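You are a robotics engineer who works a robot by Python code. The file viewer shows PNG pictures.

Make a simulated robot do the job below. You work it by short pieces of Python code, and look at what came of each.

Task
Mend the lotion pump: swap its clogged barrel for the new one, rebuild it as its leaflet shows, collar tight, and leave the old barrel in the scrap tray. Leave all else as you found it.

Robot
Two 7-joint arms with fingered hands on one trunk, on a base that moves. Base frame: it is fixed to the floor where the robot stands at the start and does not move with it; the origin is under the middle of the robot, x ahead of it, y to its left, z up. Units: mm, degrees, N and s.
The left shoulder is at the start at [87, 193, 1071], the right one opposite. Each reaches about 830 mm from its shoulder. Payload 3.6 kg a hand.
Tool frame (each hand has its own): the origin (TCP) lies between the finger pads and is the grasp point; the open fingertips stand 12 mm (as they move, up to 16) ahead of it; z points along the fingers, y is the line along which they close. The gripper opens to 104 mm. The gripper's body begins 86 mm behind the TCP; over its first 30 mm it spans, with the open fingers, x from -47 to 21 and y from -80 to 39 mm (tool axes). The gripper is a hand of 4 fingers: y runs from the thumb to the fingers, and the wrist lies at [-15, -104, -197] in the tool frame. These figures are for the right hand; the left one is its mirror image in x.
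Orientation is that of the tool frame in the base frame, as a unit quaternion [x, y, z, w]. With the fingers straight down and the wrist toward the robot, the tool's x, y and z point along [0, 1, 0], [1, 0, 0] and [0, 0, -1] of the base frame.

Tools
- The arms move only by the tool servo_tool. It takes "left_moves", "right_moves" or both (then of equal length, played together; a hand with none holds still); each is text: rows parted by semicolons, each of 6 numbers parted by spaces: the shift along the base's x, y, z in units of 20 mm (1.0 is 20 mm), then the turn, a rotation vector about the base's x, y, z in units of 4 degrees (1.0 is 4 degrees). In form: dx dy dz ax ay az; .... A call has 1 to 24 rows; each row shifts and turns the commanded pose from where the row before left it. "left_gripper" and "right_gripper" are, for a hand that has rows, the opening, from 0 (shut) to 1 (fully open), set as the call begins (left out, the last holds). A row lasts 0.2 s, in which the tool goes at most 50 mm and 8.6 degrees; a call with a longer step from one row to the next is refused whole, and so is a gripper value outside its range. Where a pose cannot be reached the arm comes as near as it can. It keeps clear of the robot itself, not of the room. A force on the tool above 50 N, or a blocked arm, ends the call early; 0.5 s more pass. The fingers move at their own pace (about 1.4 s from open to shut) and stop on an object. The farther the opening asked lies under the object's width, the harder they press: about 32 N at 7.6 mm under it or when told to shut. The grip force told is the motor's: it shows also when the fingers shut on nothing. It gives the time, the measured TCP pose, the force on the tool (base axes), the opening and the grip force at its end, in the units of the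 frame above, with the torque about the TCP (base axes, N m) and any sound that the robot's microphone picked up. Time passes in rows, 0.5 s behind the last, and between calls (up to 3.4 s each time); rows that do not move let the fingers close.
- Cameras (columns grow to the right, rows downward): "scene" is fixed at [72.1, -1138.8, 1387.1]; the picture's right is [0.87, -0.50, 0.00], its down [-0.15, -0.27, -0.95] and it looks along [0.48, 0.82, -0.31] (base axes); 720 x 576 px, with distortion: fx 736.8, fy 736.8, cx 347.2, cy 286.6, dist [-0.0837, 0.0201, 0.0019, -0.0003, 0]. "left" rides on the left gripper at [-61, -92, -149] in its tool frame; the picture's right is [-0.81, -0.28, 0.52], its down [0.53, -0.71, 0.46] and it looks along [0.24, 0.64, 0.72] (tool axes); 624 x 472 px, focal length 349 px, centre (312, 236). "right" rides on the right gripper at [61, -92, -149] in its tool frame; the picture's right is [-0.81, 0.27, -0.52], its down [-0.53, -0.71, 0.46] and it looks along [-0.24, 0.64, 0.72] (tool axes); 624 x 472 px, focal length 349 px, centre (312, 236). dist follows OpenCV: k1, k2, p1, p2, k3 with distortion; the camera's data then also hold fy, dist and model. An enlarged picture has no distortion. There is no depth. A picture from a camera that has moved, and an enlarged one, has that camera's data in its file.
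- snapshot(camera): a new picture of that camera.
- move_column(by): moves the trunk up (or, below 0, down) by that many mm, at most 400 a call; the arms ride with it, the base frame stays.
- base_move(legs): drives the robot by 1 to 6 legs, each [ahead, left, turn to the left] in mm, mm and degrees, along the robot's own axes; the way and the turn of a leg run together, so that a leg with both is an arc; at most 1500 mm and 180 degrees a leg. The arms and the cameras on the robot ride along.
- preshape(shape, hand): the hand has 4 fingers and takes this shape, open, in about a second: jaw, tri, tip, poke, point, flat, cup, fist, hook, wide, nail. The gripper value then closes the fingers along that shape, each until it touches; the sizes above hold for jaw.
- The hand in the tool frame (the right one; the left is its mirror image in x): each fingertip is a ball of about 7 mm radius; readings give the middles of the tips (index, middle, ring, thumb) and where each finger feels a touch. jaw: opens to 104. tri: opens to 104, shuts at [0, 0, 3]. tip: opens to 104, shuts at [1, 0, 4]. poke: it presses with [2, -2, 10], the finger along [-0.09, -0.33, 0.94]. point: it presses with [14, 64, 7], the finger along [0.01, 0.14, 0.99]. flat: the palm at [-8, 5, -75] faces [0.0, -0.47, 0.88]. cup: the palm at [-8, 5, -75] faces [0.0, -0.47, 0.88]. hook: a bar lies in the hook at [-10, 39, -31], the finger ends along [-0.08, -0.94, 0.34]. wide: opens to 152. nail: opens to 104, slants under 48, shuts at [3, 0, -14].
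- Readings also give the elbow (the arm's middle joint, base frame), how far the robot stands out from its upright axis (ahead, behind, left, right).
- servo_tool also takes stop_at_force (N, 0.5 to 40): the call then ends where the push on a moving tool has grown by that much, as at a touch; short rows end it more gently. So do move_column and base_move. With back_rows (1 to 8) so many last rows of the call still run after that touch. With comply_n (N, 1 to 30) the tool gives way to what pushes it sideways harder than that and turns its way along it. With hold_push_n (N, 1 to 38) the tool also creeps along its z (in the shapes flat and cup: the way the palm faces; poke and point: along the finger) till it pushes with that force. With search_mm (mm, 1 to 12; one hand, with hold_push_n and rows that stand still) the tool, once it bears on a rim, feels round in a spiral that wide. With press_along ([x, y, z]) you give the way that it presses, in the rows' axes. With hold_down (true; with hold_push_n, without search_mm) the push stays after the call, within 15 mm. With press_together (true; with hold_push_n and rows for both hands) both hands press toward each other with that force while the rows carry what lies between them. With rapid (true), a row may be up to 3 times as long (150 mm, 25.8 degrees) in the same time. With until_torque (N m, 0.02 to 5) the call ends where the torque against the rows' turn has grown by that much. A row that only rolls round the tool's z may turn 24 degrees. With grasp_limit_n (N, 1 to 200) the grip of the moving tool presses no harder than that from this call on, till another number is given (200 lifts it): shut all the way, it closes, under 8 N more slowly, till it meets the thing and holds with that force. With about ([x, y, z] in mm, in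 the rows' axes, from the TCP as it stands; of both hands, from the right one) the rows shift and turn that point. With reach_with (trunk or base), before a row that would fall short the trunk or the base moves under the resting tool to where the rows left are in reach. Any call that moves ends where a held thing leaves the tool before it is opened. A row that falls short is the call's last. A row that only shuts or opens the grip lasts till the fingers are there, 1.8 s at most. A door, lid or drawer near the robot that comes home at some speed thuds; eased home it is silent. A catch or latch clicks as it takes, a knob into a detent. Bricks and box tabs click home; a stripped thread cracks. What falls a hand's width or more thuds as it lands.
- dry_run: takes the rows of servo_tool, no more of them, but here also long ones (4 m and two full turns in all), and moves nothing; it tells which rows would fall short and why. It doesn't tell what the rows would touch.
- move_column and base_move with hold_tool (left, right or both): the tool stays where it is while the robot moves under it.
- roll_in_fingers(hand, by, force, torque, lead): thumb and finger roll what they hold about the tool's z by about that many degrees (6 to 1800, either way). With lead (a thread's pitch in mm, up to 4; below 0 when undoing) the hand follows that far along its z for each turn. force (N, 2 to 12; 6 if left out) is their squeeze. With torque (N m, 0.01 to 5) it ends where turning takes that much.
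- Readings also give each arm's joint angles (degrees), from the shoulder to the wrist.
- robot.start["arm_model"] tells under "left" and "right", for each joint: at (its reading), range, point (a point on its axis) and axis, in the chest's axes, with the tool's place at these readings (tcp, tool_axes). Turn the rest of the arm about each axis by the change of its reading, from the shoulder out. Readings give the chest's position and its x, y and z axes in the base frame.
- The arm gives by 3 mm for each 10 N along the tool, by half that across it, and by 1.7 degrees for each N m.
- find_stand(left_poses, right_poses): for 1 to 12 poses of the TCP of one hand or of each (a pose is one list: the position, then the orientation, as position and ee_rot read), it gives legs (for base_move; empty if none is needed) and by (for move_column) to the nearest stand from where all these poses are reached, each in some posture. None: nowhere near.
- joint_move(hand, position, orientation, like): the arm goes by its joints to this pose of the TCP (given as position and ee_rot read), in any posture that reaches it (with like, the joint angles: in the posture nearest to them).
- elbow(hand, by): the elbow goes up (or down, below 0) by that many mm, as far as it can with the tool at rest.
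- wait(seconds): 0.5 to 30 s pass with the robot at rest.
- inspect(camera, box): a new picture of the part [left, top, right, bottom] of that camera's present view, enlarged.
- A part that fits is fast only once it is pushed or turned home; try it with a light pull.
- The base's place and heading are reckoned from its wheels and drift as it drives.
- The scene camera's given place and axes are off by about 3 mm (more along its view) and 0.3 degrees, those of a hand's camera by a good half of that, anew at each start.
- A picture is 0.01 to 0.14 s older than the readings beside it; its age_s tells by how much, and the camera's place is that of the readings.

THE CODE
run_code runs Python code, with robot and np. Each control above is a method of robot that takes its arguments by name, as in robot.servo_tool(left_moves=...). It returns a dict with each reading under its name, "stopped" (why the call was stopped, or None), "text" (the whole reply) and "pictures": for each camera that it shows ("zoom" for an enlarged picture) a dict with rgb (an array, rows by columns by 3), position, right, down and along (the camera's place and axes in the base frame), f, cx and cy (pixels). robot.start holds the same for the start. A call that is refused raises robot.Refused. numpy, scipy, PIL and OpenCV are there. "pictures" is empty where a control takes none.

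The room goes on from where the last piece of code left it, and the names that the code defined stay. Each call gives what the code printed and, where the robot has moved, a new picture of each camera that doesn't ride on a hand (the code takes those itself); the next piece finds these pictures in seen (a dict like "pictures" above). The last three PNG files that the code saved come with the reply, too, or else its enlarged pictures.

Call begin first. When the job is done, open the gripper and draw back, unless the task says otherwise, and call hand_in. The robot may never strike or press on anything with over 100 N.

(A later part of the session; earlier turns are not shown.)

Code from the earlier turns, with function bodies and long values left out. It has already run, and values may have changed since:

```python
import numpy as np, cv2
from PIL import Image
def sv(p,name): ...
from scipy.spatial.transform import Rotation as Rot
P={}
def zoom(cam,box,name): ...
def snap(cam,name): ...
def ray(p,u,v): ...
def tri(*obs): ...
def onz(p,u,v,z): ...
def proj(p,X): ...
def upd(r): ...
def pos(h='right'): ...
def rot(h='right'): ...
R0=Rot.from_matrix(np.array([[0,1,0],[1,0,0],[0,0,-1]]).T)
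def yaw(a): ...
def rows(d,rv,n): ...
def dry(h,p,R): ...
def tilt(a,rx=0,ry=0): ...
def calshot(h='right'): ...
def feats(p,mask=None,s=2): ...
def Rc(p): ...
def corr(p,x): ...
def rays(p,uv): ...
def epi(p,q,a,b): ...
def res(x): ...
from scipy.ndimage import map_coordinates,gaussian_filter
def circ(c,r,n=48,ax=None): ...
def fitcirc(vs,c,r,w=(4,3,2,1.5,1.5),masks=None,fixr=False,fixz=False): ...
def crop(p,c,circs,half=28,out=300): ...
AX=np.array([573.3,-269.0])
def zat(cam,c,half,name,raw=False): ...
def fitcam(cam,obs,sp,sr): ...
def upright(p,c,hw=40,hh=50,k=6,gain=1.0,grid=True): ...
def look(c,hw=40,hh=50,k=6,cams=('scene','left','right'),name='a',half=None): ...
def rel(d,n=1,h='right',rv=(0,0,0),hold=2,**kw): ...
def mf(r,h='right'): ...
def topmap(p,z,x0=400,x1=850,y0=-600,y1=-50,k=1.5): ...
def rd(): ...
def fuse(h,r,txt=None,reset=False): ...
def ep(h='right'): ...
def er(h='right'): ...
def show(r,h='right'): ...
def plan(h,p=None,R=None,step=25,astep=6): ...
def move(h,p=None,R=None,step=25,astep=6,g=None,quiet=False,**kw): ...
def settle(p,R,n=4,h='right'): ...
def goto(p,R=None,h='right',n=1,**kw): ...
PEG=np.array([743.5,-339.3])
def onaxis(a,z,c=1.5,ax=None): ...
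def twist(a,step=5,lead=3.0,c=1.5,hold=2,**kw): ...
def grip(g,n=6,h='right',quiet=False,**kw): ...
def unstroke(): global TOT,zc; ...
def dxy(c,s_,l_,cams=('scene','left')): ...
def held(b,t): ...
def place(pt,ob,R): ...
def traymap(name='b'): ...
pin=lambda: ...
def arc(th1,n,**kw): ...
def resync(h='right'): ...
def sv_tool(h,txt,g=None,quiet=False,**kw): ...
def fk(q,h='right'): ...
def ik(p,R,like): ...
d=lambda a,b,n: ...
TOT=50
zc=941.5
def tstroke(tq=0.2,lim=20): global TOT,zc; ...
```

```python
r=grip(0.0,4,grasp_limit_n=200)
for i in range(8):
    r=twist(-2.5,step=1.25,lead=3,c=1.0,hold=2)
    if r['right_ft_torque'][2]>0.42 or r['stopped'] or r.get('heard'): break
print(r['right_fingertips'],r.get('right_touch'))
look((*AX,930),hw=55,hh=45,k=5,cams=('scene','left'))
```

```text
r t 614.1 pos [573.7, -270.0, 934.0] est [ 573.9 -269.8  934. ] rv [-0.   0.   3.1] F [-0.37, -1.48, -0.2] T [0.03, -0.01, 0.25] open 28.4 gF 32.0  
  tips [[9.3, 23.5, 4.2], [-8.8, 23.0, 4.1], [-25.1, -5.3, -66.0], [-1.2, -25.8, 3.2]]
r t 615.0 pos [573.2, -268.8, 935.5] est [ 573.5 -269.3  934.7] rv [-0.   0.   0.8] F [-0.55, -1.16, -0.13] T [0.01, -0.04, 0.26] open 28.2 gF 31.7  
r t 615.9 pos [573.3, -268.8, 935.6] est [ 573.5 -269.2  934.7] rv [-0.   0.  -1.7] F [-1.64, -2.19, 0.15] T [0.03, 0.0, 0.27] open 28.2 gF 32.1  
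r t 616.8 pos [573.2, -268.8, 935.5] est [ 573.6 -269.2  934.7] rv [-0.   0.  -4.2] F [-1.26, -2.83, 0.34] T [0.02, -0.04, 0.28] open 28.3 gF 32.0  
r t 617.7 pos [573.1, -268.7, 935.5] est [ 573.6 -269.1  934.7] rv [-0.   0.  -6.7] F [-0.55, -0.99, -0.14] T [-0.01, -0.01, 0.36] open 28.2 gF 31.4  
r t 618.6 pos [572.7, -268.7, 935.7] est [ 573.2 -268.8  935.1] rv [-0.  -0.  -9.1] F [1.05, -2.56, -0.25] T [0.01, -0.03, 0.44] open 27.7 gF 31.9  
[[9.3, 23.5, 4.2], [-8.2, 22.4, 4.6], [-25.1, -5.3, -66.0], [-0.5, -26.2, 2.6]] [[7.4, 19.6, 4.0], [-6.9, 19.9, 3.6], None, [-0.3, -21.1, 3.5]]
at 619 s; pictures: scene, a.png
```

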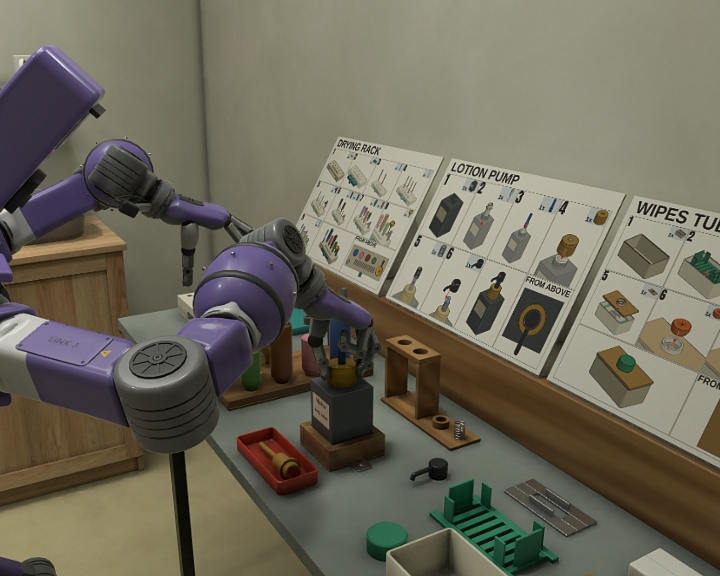

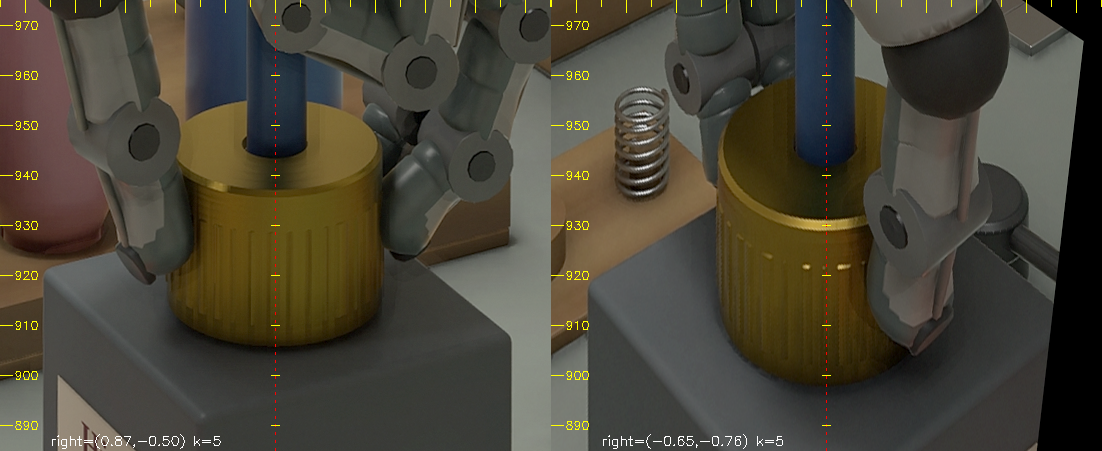

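```python
a=upright(zat('scene',(*AX,925),30,'q0'),(*AX,922),25,20,12,grid=False)
r=twist(-2.0,step=1.0,lead=0,c=1.0,hold=2)
b=upright(zat('scene',(*AX,925),30,'q1'),(*AX,922),25,20,12,grid=False)
ga=cv2.cvtColor(a,cv2.COLOR_RGB2GRAY).astype(np.float32)[200:380,220:440];gb=cv2.cvtColor(b,cv2.COLOR_RGB2GRAY).astype(np.float32)[200:380,220:440]
pa=ga.mean(0);pb=gb.mean(0);pa-=gaussian_filter(pa,15);pb-=gaussian_filter(pb,15)
cc=[np.dot(pa[20:-20],np.roll(pb,-k)[20:-20]) for k in range(-14,15)]
print('knurl shift mm',(np.argmax(cc)-14)/12,'(2 deg would be -0.75)')
Image.fromarray(np.hstack([a,b])).save('a.png')
```

```text
r t 619.5 pos [572.9, -268.8, 935.6] est [ 573.2 -268.8  935.1] rv [ -0.   -0.  -11.1] F [-1.34, -3.1, -0.16] T [0.0, 0.01, 0.48] open 26.3 gF 31.3  
knurl shift mm 0.0 (2 deg would be -0.75)
at 620 s; pictures: scene, a.png
```

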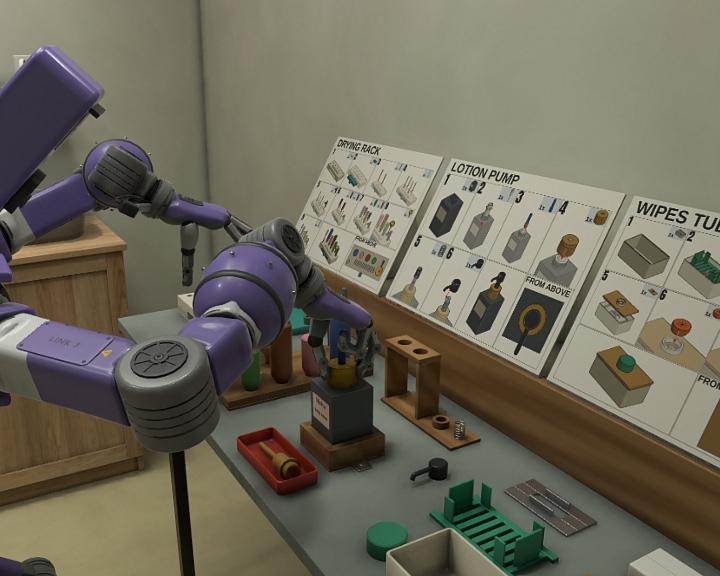

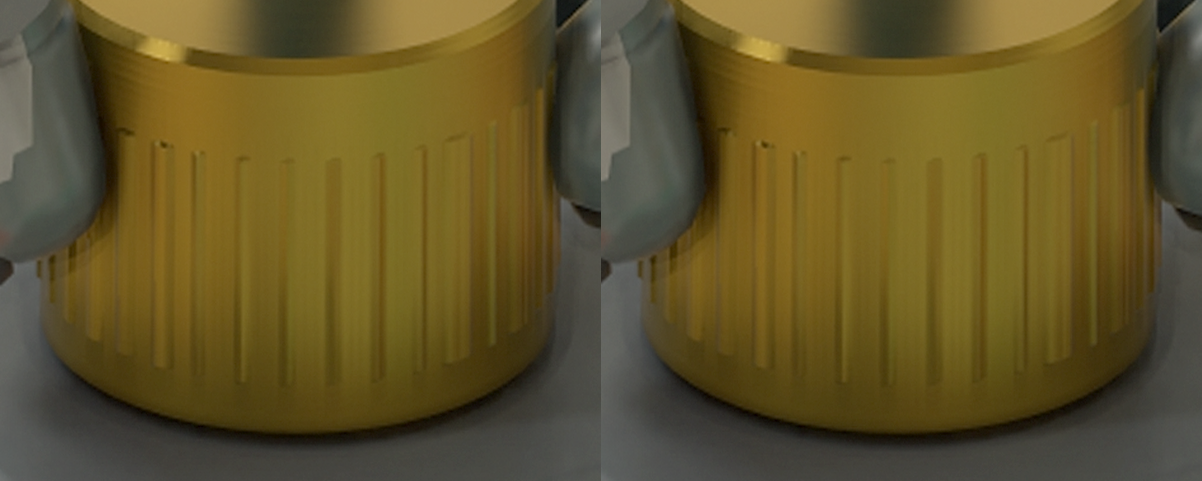

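```python
r=grip(0.58,6)
r=rel((0,0,90),8)
look((*AX,955),hw=40,hh=50,k=6,name='b')
move('right',(660,-345,1030),yaw(0),g=0.36)
r=move('right',(743,-342,930),yaw(0))
print(r['right_joint angles'],r['right_elbow'])
r=upd(robot.elbow(hand='right',by=50)); print(r['right_joint angles'],r['right_elbow'],r['right_position'],r['stopped']); fuse('right',r)
```

```text
r t 621.9 pos [571.7, -267.7, 935.2] est [ 572.8 -268.5  935.1] rv [ -0.   -0.  -11.2] F [-0.26, -0.6, -0.02] T [0.05, 0.02, -0.02] open 60.7 gF 0.1  
  tips [[8.8, 37.0, 4.8], [-8.9, 37.1, 3.7], [-24.3, -6.8, -55.3], [-0.3, -38.5, 2.8]]
r t 624.0 pos [572.6, -269.5, 1025.8] est [ 572.7 -268.8 1025.3] rv [ -0.   -0.  -11.3] F [0.46, -0.12, -0.21] T [0.03, 0.01, 0.0] open 60.7 gF 0.0  
r t 625.7 pos [659.3, -343.5, 1030.0] est [ 659.7 -344.3 1030. ] rv [-0.1 -0.  -0.1] F [0.29, -0.27, 0.41] T [0.0, 0.05, 0.05] open 36.5 gF 0.1  
r t 627.4 pos [743.6, -342.1, 930.4] est [ 743.3 -342.   930.2] rv [-0.   0.1 -0.1] F [-0.12, -0.32, -0.1] T [0.02, -0.04, 0.03] open 36.8 gF 0.2  
[119.8, 35.1, -61.4, 43.4, 64.9, -68.2, 4.9] [358.5, -349.5, 1066.2]
[134.3, 36.8, -100.6, 43.1, 94.4, -56.0, 7.3] [351.8, -357.5, 1109.3] [744.4, -342.6, 929.6] None
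at 629 s; pictures: scene, b.png
```

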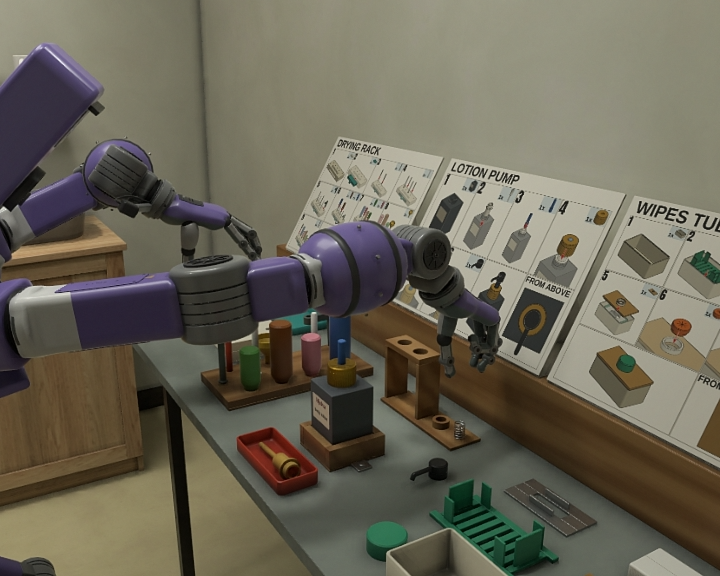

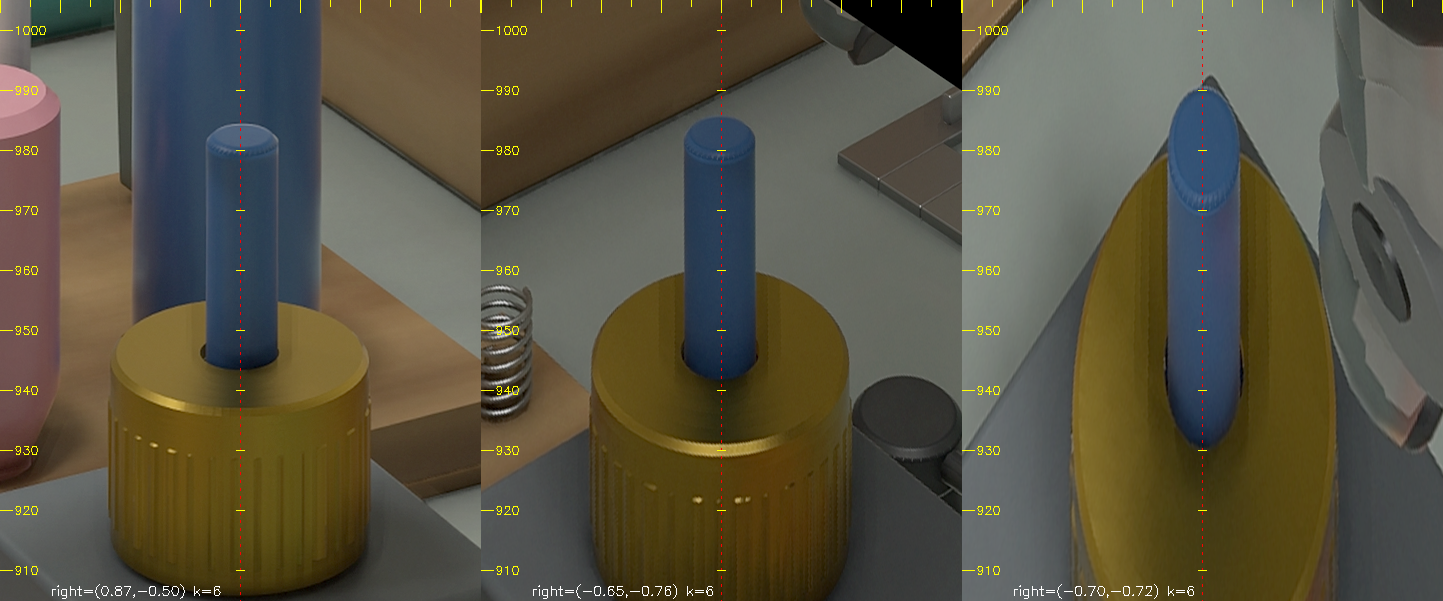

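```python
SP=PEG+dxy(PEG,1.8,-0.9); print(SP)
r=goto(onaxis(0,870,2.3,SP),yaw(0),step=12,n=3)
print(r['right_elbow'])
r=goto(onaxis(0,828,2.3,SP),yaw(0),step=8,n=3)
print(r['right_elbow'])
look((*PEG,825),hw=35,hh=35,k=6)
```

```text
[ 745.58638136 -339.61119382]
r t 632.6 pos [741.9, -339.4, 870.2] est [ 743.1 -339.6  870. ] rv [ 0. -0. -0.] F [0.11, -0.24, 0.14] T [0.02, 0.01, 0.01] open 36.8 gF 0.1  
[349.4, -367.0, 1078.3]
r t 636.4 pos [743.7, -339.3, 827.3] est [ 743.3 -339.6  827.9] rv [ 0. -0. -0.] F [-0.02, -0.04, -0.28] T [-0.01, -0.01, -0.02] open 36.8 gF 0.1  
[352.0, -359.9, 1064.0]
at 636 s; pictures: scene, a.png
```

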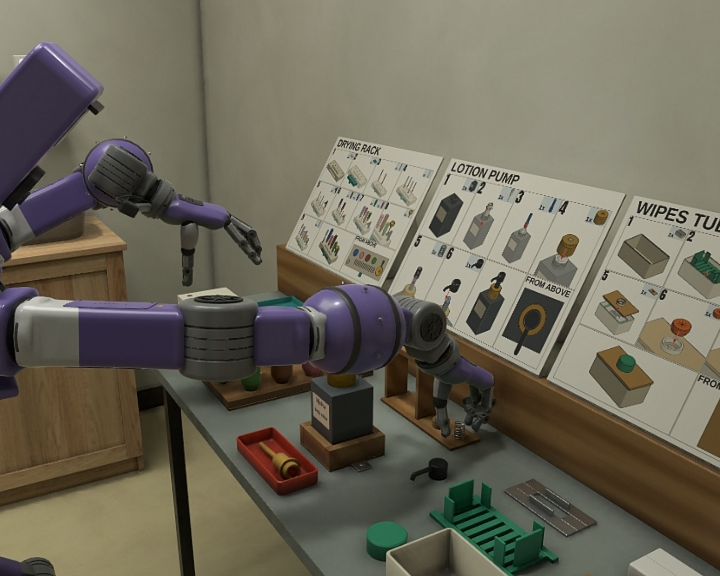

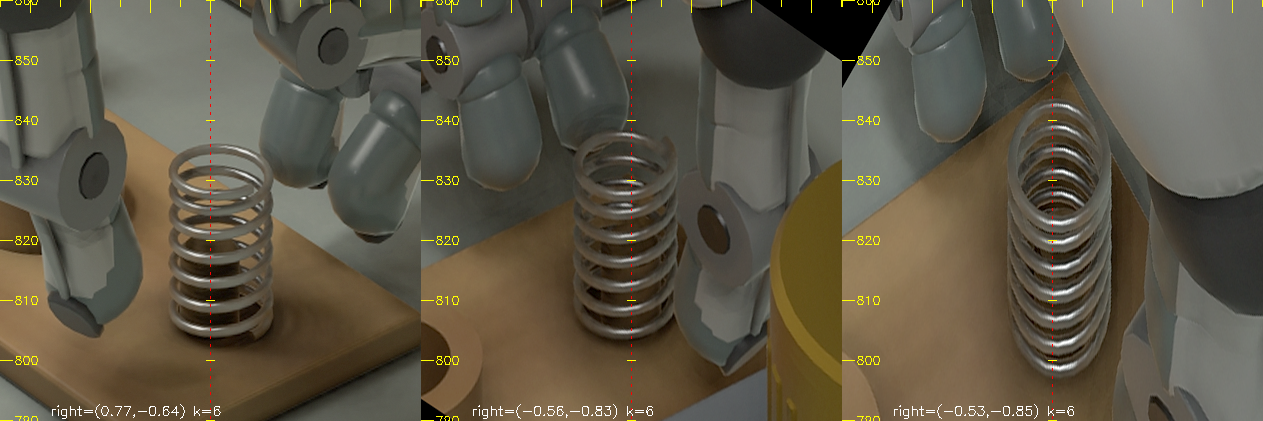

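```python
r=grip(0.22,3)
r=grip(0.0,9,grasp_limit_n=7)
print(r.get('right_touch'))
r=rel((-0.5,0,20),8,hold=2)
assert r.get('right_touch')
r=rel((0,0,80),6,hold=0)
move('right',(690,-330,1030),yaw(0),step=18)
r=goto(onaxis(0,1025,2.0),yaw(0),step=15)
r=goto(onaxis(0,1010,2.0),yaw(0),step=5,n=2)
look((*AX,990),hw=35,hh=35,k=7)
```

```text
r t 637.9 pos [743.8, -339.3, 827.4] est [ 743.3 -339.6  827.9] rv [ 0. -0. -0.] F [-0.2, -0.01, -0.18] T [-0.02, -0.03, 0.0] open 21.9 gF 0.1  
  tips [[8.4, 19.3, 4.0], [-9.1, 18.2, 3.1], [-25.3, -7.1, -56.4], [-0.3, -19.9, 3.3]]
r t 640.5 pos [743.5, -339.3, 827.2] est [ 743.3 -339.6  827.9] rv [ 0. -0. -0.] F [-0.7, 0.09, 0.14] T [-0.01, 0.0, -0.02] open 7.6 gF 6.8  
  tips [[8.1, 11.3, 3.8], [-8.7, 12.0, 4.0], [-25.6, -4.0, -66.5], [0.4, -13.3, 2.6]]
[[6.2, 6.8, 4.5], [-5.6, 7.2, 4.2], None, [-0.1, -6.7, 3.5]]
r t 642.6 pos [743.9, -339.2, 848.4] est [ 743.  -339.5  848. ] rv [ 0. -0. -0.] F [-0.04, 0.22, -0.42] T [-0.02, -0.01, 0.0] open 7.4 gF 6.9  
r t 644.4 pos [743.8, -337.5, 928.2] est [ 743.2 -339.1  928. ] rv [ 0. -0. -0.] F [1.3, -0.3, -0.6] T [-0.02, -0.03, 0.0] open 7.2 gF 6.5  
r t 646.2 pos [691.0, -330.2, 1030.3] est [ 690.3 -330.1 1030.1] rv [-0. -0. -0.] F [-0.19, -0.19, 0.19] T [0.0, 0.04, -0.02] open 7.4 gF 7.0  
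r t 649.2 pos [571.3, -269.6, 1023.7] est [ 571.3 -269.  1025. ] rv [ 0.  0. -0.] F [-0.12, -0.35, -0.08] T [-0.01, 0.04, -0.01] open 7.5 gF 6.9  
r t 652.0 pos [570.5, -268.4, 1008.5] est [ 571.1 -268.9 1009.7] rv [-0.  0. -0.] F [0.67, -0.39, -0.35] T [0.0, 0.04, -0.01] open 6.8 gF 6.7
at 652 s; pictures: scene, a.png
```

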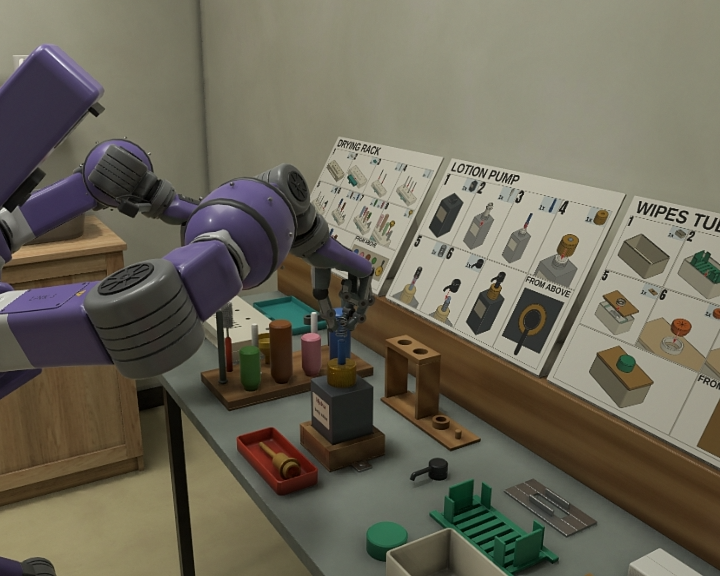

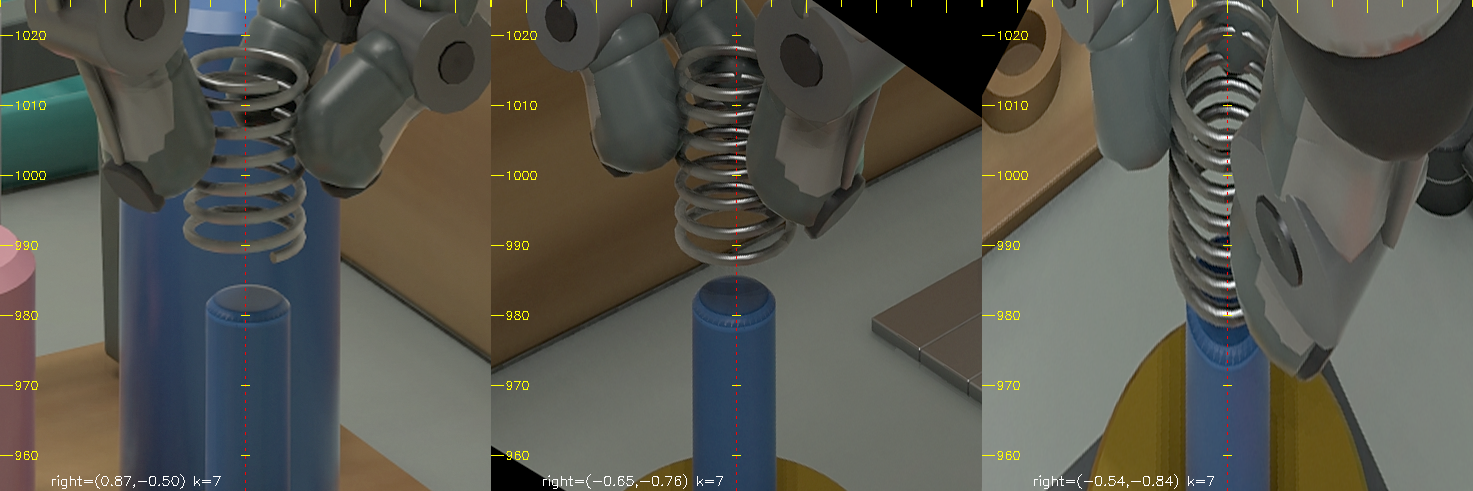

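```python
r=rel((*dxy(AX,0.3,-0.25),0),1,hold=0)
r=rel((0,0,-30),18,hold=0,stop_at_force=2)
if not r['stopped']:
    r=rel((0,0,-16),14,hold=0,stop_at_force=1.8)
r=rel((0,0,0),1,hold=2)
look((*AX,965),hw=35,hh=35,k=7)
```

```text
r t 652.3 pos [570.4, -268.5, 1008.5] est [ 571.5 -268.9 1009.7] rv [-0.  0. -0.] F [0.7, 0.2, -0.5] T [0.0, 0.0, 0.0] open 6.8 gF 6.7  
r t 656.3 pos [570.7, -268.8, 979.1] est [ 571.3 -268.8  979.6] rv [-0.  0. -0.] F [-0.5, 0.1, 0.2] T [0.01, 0.03, -0.01] open 8.5 gF 7.2  
r t 659.9 pos [571.8, -269.1, 965.1] est [ 571.4 -268.9  965.1] rv [-0.1  0.  -0. ] F [-0.4, 0.1, 1.1] T [0.01, -0.02, -0.01] open 8.5 gF 7.1 STOP stopped in row 14 (right hand): the force on the tool changed by as much as was asked; the commanded pose now lies on the row's line, as far along as the tool got 
r t 660.6 pos [571.8, -269.0, 965.1] est [ 571.4 -268.9  965.1] rv [-0.1  0.  -0. ] F [0.05, -0.08, 0.76] T [0.01, -0.01, -0.03] open 8.5 gF 6.2
at 661 s; pictures: scene, a.png
```

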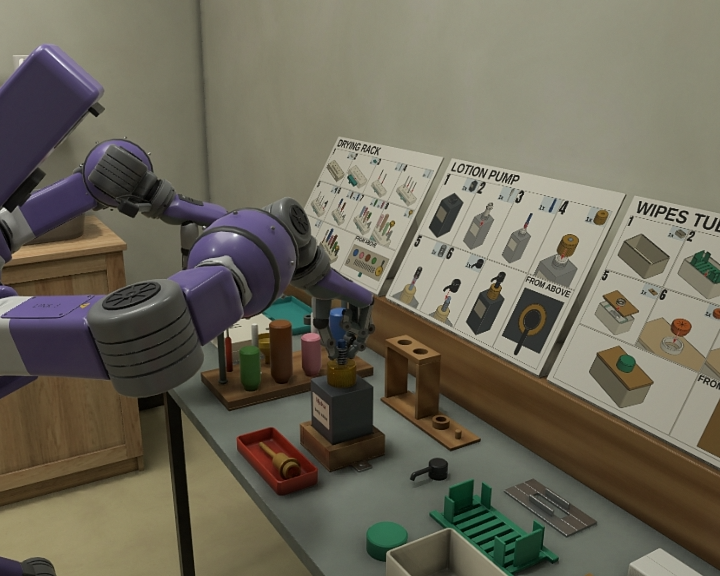

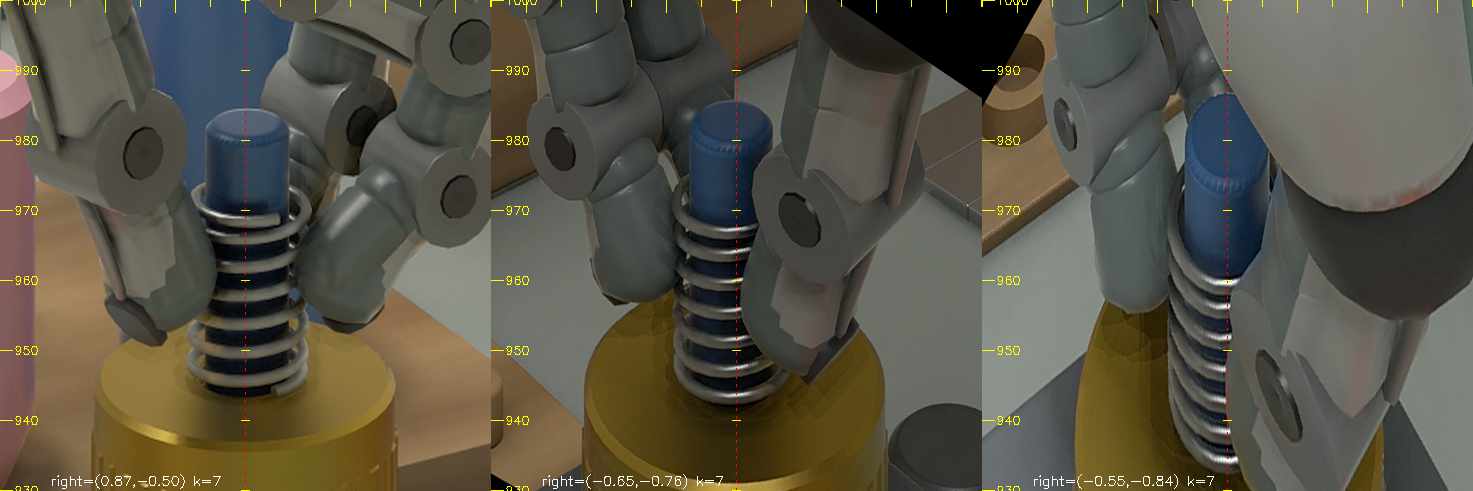

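```python
r=grip(0.36,6)
r=rel((0,0,65),6)
look((*AX,965),hw=35,hh=35,k=7,name='b')
HP=np.array([656,-402.7])
move('right',(620,-390,1020),yaw(30),g=0.46)
d_,rv,n=plan('right',onaxis(52,880,1.5,HP),yaw(52))
print(robot.dry_run(right_moves=rows(d_,rv,n)+';'+rows((0,0,-64),(0,0,0),4))['text'])
r=goto(onaxis(52,880,1.5,HP),yaw(52),step=18,n=3)
print(r['right_joint angles'],r['right_elbow'])
look((*HP,820),hw=55,hh=35,k=5)
```

```text
r t 663.2 pos [571.8, -269.0, 964.9] est [ 571.4 -268.9  965.1] rv [-0.1  0.  -0. ] F [-0.17, 0.12, 0.22] T [0.02, -0.01, -0.01] open 35.3 gF 0.0  
  tips [[8.8, 25.2, 4.2], [-9.0, 26.4, 4.4], [-24.9, -7.4, -56.7], [-0.1, -26.9, 2.3]]
r t 664.9 pos [571.5, -269.3, 1030.0] est [ 571.4 -269.  1030. ] rv [-0.1  0.  -0. ] F [-0.21, 0.05, 0.18] T [0.0, -0.01, 0.01] open 35.3 gF 0.1  
r t 666.6 pos [620.5, -389.8, 1020.2] est [ 620.3 -389.9 1020.1] rv [ 0.2 -0.1 30.1] F [0.23, 0.0, 0.48] T [0.0, 0.0, -0.02] open 46.5 gF 0.1  
every row is in reach
right fingertips at the last pose, as now bent (base frame): [[668.0, -374.0, 811.0], [681.0, -385.0, 811.0], [670.0, -425.0, 871.0], [635.0, -429.0, 812.0]]
r t 671.1 pos [654.8, -402.7, 878.9] est [ 655.  -403.6  879.8] rv [-0.  -0.  52.1] F [0.08, -0.3, -0.63] T [0.0, -0.02, -0.01] open 46.5 gF 0.0  
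[123.1, 42.2, -80.7, 24.8, 116.9, -80.3, -72.2] [336.9, -380.6, 1066.8]
at 671 s; pictures: scene, b.png, a.png
```

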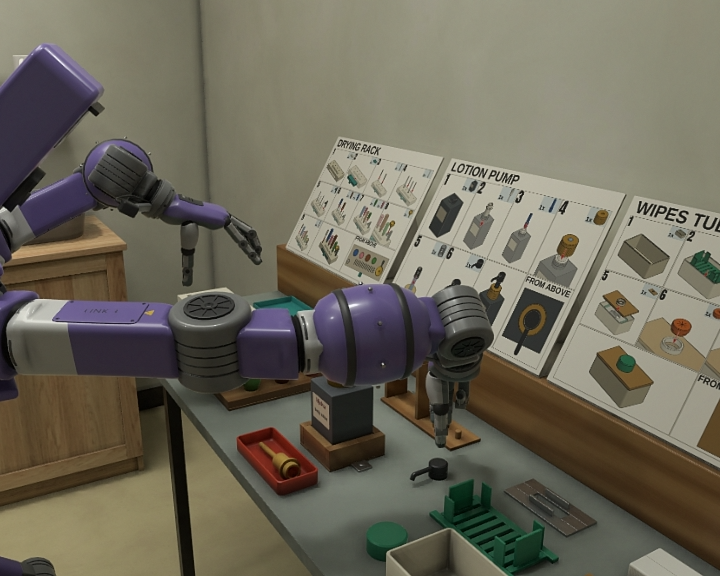

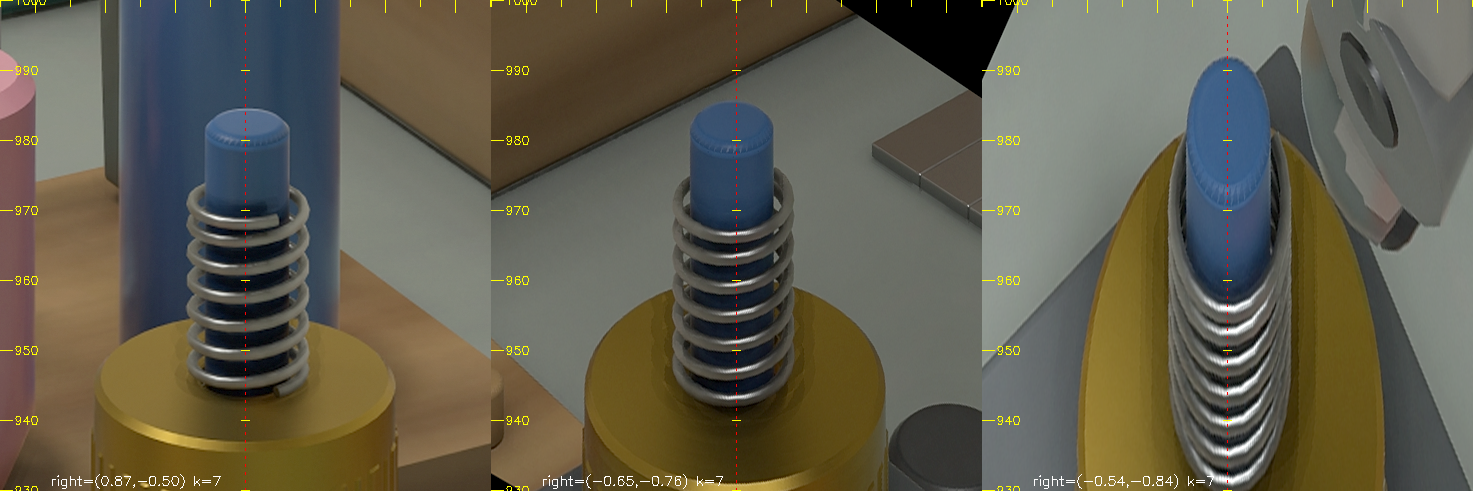

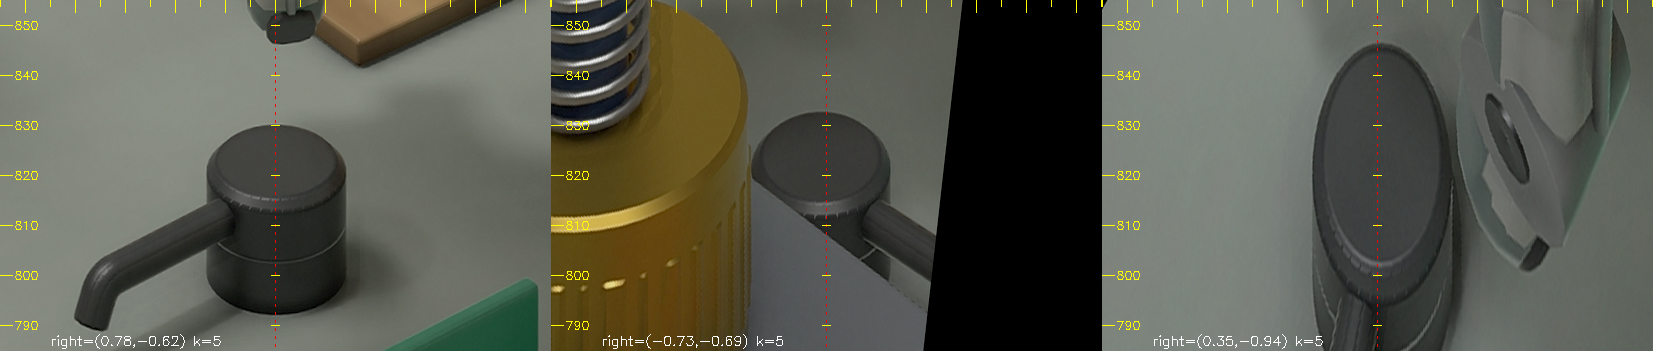

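```python
r=goto(onaxis(52,815.5,1.5,HP),yaw(52),step=10,n=3)
assert not r['stopped']
r=grip(0.33,3)
r=grip(0.0,9,grasp_limit_n=20)
print(r.get('right_touch'))
look((*HP,820),hw=55,hh=35,k=5,name='b')
r=rel((0,0,30),6,hold=2)
assert r.get('right_touch')
move('right',(640,-395,1030),yaw(52),step=20)
r=goto(onaxis(52,1025,1.7),yaw(52),step=15)
r=goto(onaxis(52,1006,1.7),yaw(52),step=5,n=3)
look((*AX,990),hw=50,hh=35,k=6)
```

```text
r t 675.2 pos [656.0, -404.4, 813.7] est [ 655.2 -404.   815.2] rv [-0. -0. 52.] F [-0.32, -0.66, -0.05] T [-0.01, 0.01, 0.02] open 46.5 gF 0.1  
r t 676.4 pos [656.0, -404.7, 813.8] est [ 655.2 -404.   815.2] rv [-0. -0. 52.] F [0.12, 0.14, -0.01] T [0.01, 0.02, -0.01] open 33.7 gF 0.2  
  tips [[8.5, 25.5, 4.2], [-9.3, 23.4, 4.1], [-25.4, -6.7, -54.6], [0.3, -25.0, 3.3]]
r t 679.0 pos [656.0, -404.6, 813.9] est [ 655.2 -404.   815.2] rv [-0. -0. 52.] F [0.1, -0.01, 0.12] T [0.0, -0.03, 0.0] open 18.6 gF 19.7  
  tips [[10.1, 16.9, 4.4], [-9.7, 16.4, 4.4], [-25.1, -4.9, -65.4], [-0.3, -17.0, 2.6]]
[[7.5, 13.4, 3.4], [-6.2, 11.3, 3.5], None, [0.1, -13.1, 2.8]]
r t 680.7 pos [654.7, -404.0, 843.8] est [ 655.1 -404.   845. ] rv [-0. -0. 52.] F [-0.05, -0.13, 0.1] T [0.02, -0.01, 0.03] open 18.3 gF 20.4  
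r t 683.3 pos [638.6, -396.9, 1029.8] est [ 639.3 -395.9 1029.9] rv [-0.  -0.  51.9] F [0.32, -0.56, 0.05] T [-0.01, -0.02, 0.01] open 17.9 gF 20.0  
r t 686.5 pos [573.5, -270.4, 1025.2] est [ 572.7 -270.4 1025.1] rv [-0.  0. 52.] F [-0.06, -0.2, 0.11] T [0.01, 0.01, 0.0] open 17.9 gF 20.2  
r t 689.9 pos [572.5, -270.1, 1005.9] est [ 572.3 -270.3 1006. ] rv [-0. -0. 52.] F [0.02, 0.09, -0.38] T [-0.04, 0.03, -0.01] open 17.9 gF 20.3
at 690 s; pictures: scene, b.png, a.png
```

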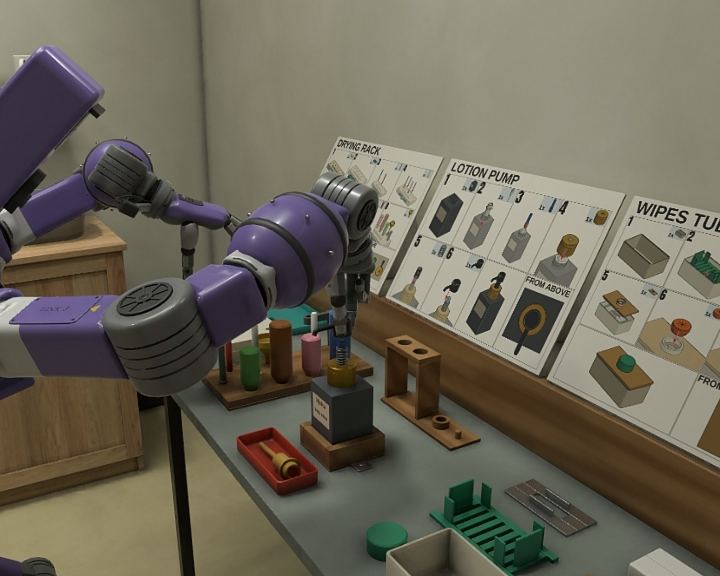

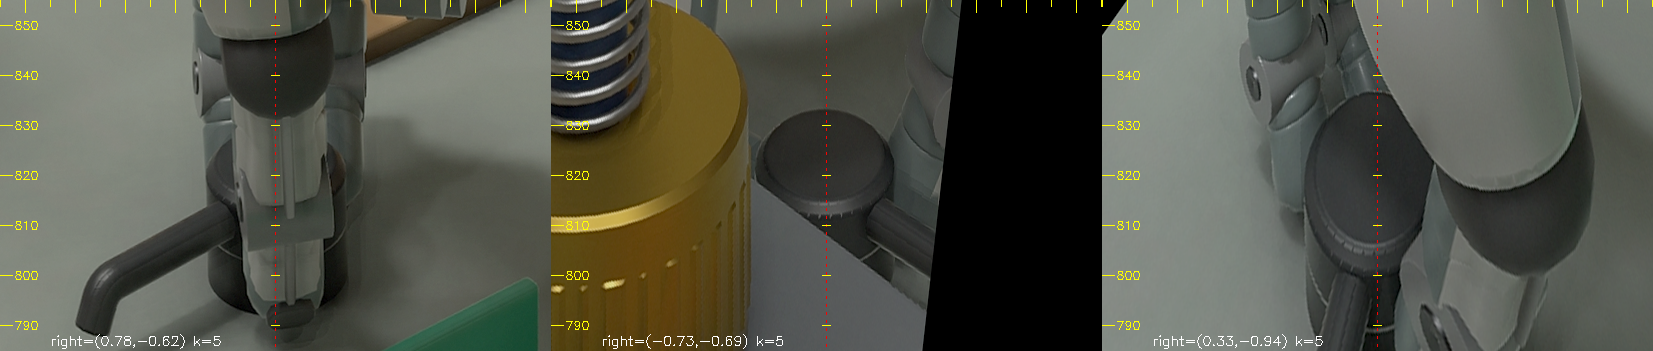

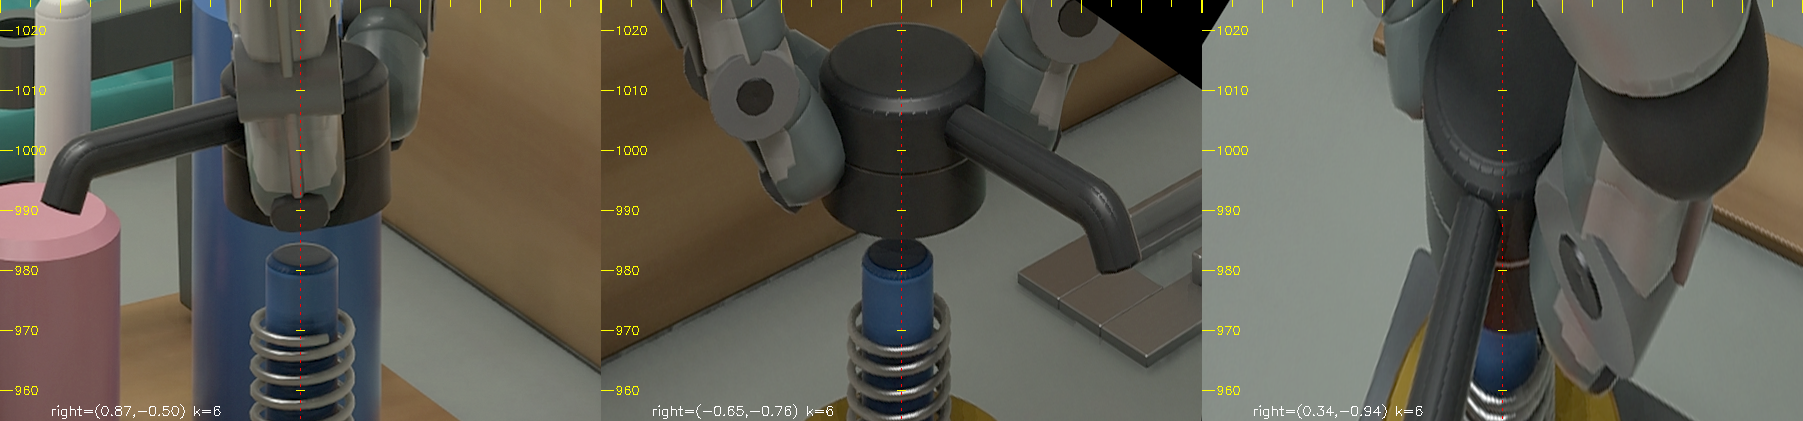

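```python
def upt(cam,c,px,py,hw,hh,k):
    p=P['k_'+cam]; c=np.array(c,float); d=c-p['position']; d[2]=0; d/=np.linalg.norm(d); e=np.array([d[1],-d[0],0])
    X=c+(px/k-hw)*e+np.array([0,0,hh-py/k]); u=proj(p,X); return (p,u[0],u[1])
c=(*AX,990)
tip=tri(upt('scene',c,61,208,50,35,6),upt('left',c,1120-601,268,50,35,6)); print(tip)
hc=AX+dxy(AX,1.15,0.4); v=tip[0][:2]-hc; ang=np.degrees(np.arctan2(-v[1],-v[0])); print(hc,v,ang)
oh=er().inv().apply(np.r_[hc,991]-ep())
Rh=Rot.from_euler('z',-ang,degrees=True)*er()
ST_=AX+dxy(AX,0.25,-0.6)
r=move('right',place((*ST_,986.5),oh,Rh),Rh,step=2,astep=1)
look((*AX,990),hw=50,hh=35,k=6)
```

```text
(array([ 526.9, -271.9, 1000.6]), [0.0, 0.0])
[ 573.98634394 -270.11566063] [-47.08634394  -1.78433937] 2.1701880254977772
r t 691.2 pos [573.2, -269.5, 1001.5] est [ 572.3 -268.9 1001.5] rv [-0.   0.  49.9] F [-0.2, 0.0, -0.2] T [0.01, -0.01, -0.01] open 17.9 gF 19.7
at 691 s; pictures: scene, a.png
```

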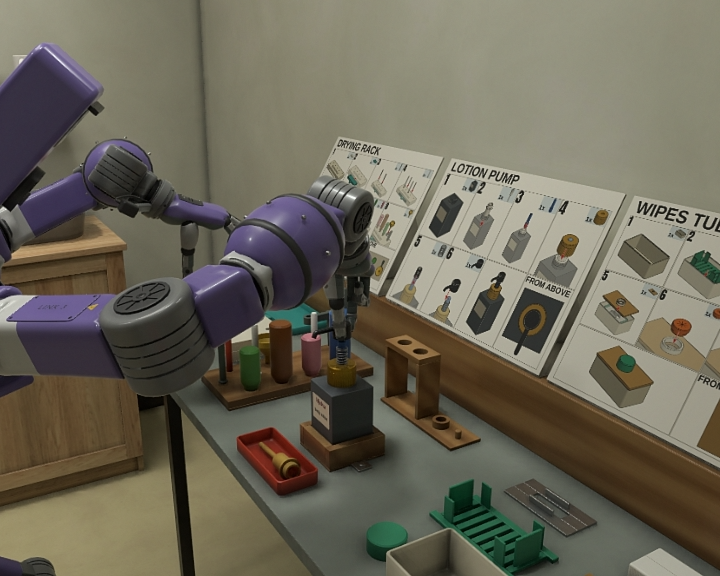

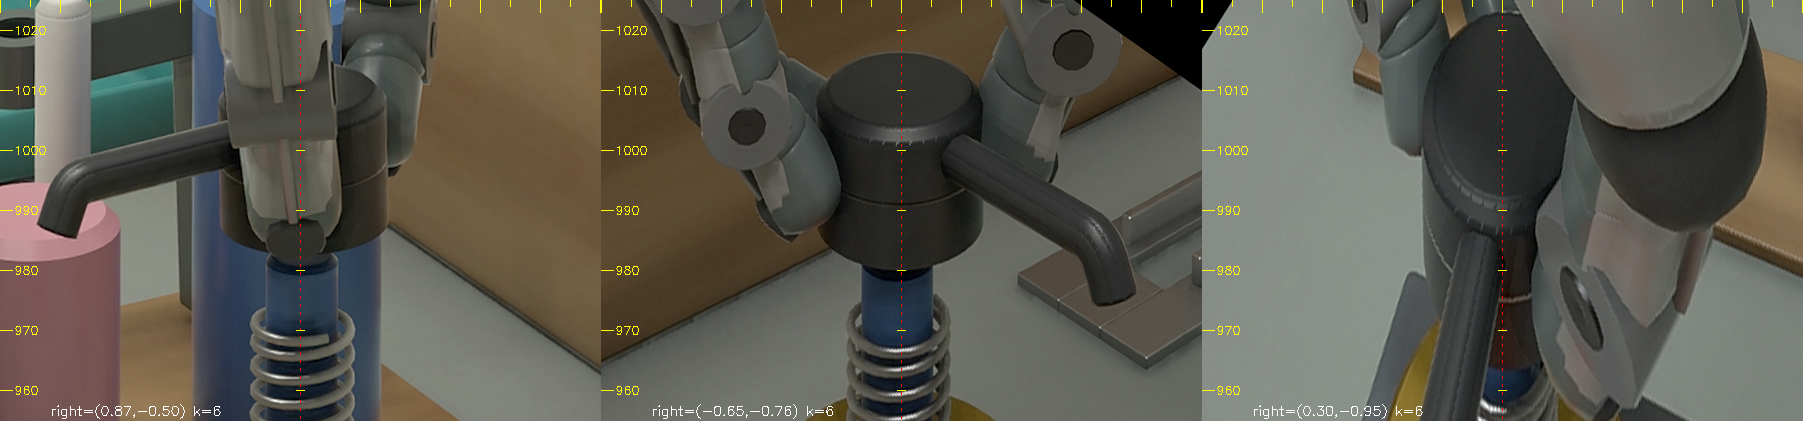

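```python
r=rel((*dxy(AX,-0.3,-0.4),0),1,hold=1)
r=rel((0,0,-16),20,hold=0,stop_at_force=4)
r=rel((0,0,0),1,hold=2)
look((*AX,980),hw=50,hh=35,k=6)
```

```text
r t 691.6 pos [572.6, -268.4, 1002.5] est [ 572.3 -268.3 1001.6] rv [-0.1  0.  49.9] F [0.7, 0.0, 0.0] T [0.0, 0.04, -0.02] open 17.9 gF 20.5  
r t 695.9 pos [571.3, -267.1, 990.5] est [ 572.1 -268.2  990.5] rv [-0.1  0.  49.9] F [0.8, 0.0, 0.3] T [-0.03, 0.05, -0.02] open 18.4 gF 20.4 STOP stopped in row 19 (right hand): the force on the tool changed by as much as was asked; the commanded pose now lies on the row's line, as far along as the tool got 
r t 696.5 pos [571.5, -266.9, 990.5] est [ 572.1 -268.2  990.5] rv [-0.1  0.  49.9] F [0.01, 0.09, 0.77] T [0.03, 0.0, 0.01] open 18.9 gF 20.1
at 697 s; pictures: scene, a.png
```

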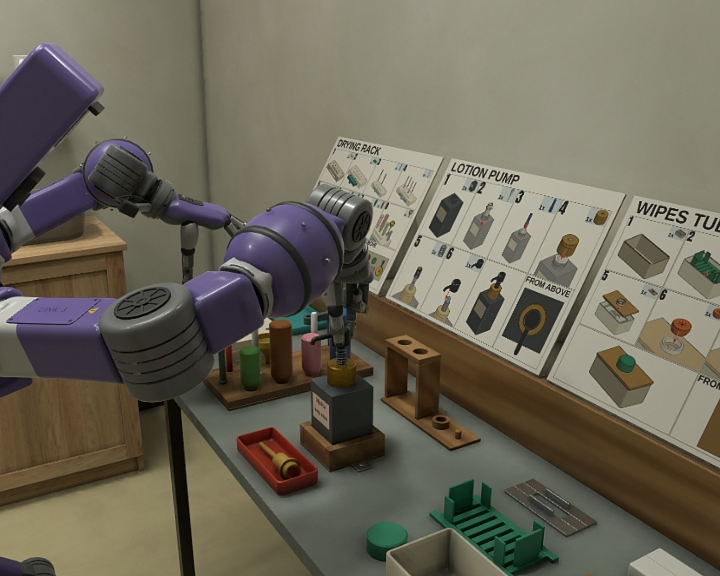

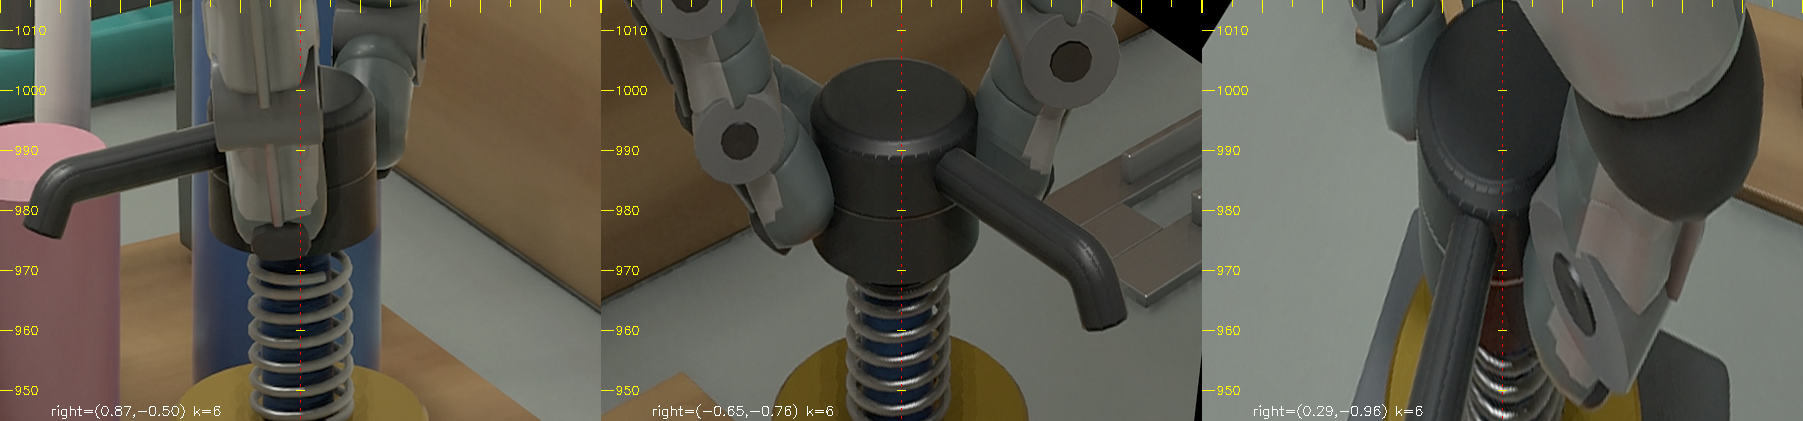

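```python
r=rel((*dxy(AX,1.0,0.8),0),1,hold=2,grasp_limit_n=200,g=0.0)
for i in range(12):
    r=rel((0,0,-1.0),1,hold=2)
    if r.get('heard') or mf(r)[2]>16 or r['stopped']: break
look((*AX,980),hw=50,hh=35,k=6)
```

```text
r t 697.6 pos [572.0, -269.8, 989.8] est [ 572.5 -269.6  990.1] rv [-0.1  0.  49.9] F [-0.11, 0.41, 0.17] T [0.0, -0.01, 0.01] open 16.7 gF 25.1  
r t 698.7 pos [572.2, -268.3, 989.2] est [ 572.4 -269.4  989. ] rv [-0.1  0.  50. ] F [0.25, 0.09, 1.77] T [0.02, 0.01, -0.02] open 16.0 gF 22.4  
r t 699.6 pos [572.2, -268.4, 989.5] est [ 572.4 -269.4  988. ] rv [-0.1  0.  50. ] F [0.37, -0.49, 2.16] T [0.02, 0.0, -0.01] open 16.5 gF 32.0  
r t 700.3 pos [572.8, -269.2, 989.9] est [ 572.5 -269.4  987.5] rv [-0.1  0.  49.9] F [0.47, -0.35, 3.23] T [-0.02, -0.03, 0.0] open 16.4 gF 31.7  
r t 701.0 pos [572.1, -269.3, 989.3] est [ 572.4 -269.4  986.8] rv [-0.1  0.  49.9] F [-0.02, -0.23, 4.35] T [0.01, 0.01, -0.01] open 16.6 gF 32.1  
r t 701.7 pos [571.9, -268.6, 988.4] est [ 572.4 -269.3  985.9] rv [-0.1  0.  49.9] F [0.3, -0.14, 6.08] T [-0.01, -0.01, 0.04] open 16.6 gF 31.9  
r t 702.4 pos [570.6, -269.3, 985.6] est [ 572.2 -269.3  984.8] rv [-0.1  0.  49.9] F [-0.15, -0.07, 4.72] T [0.02, 0.0, 0.0] open 16.5 gF 32.4  snap
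at 702 s; pictures: scene, a.png
```

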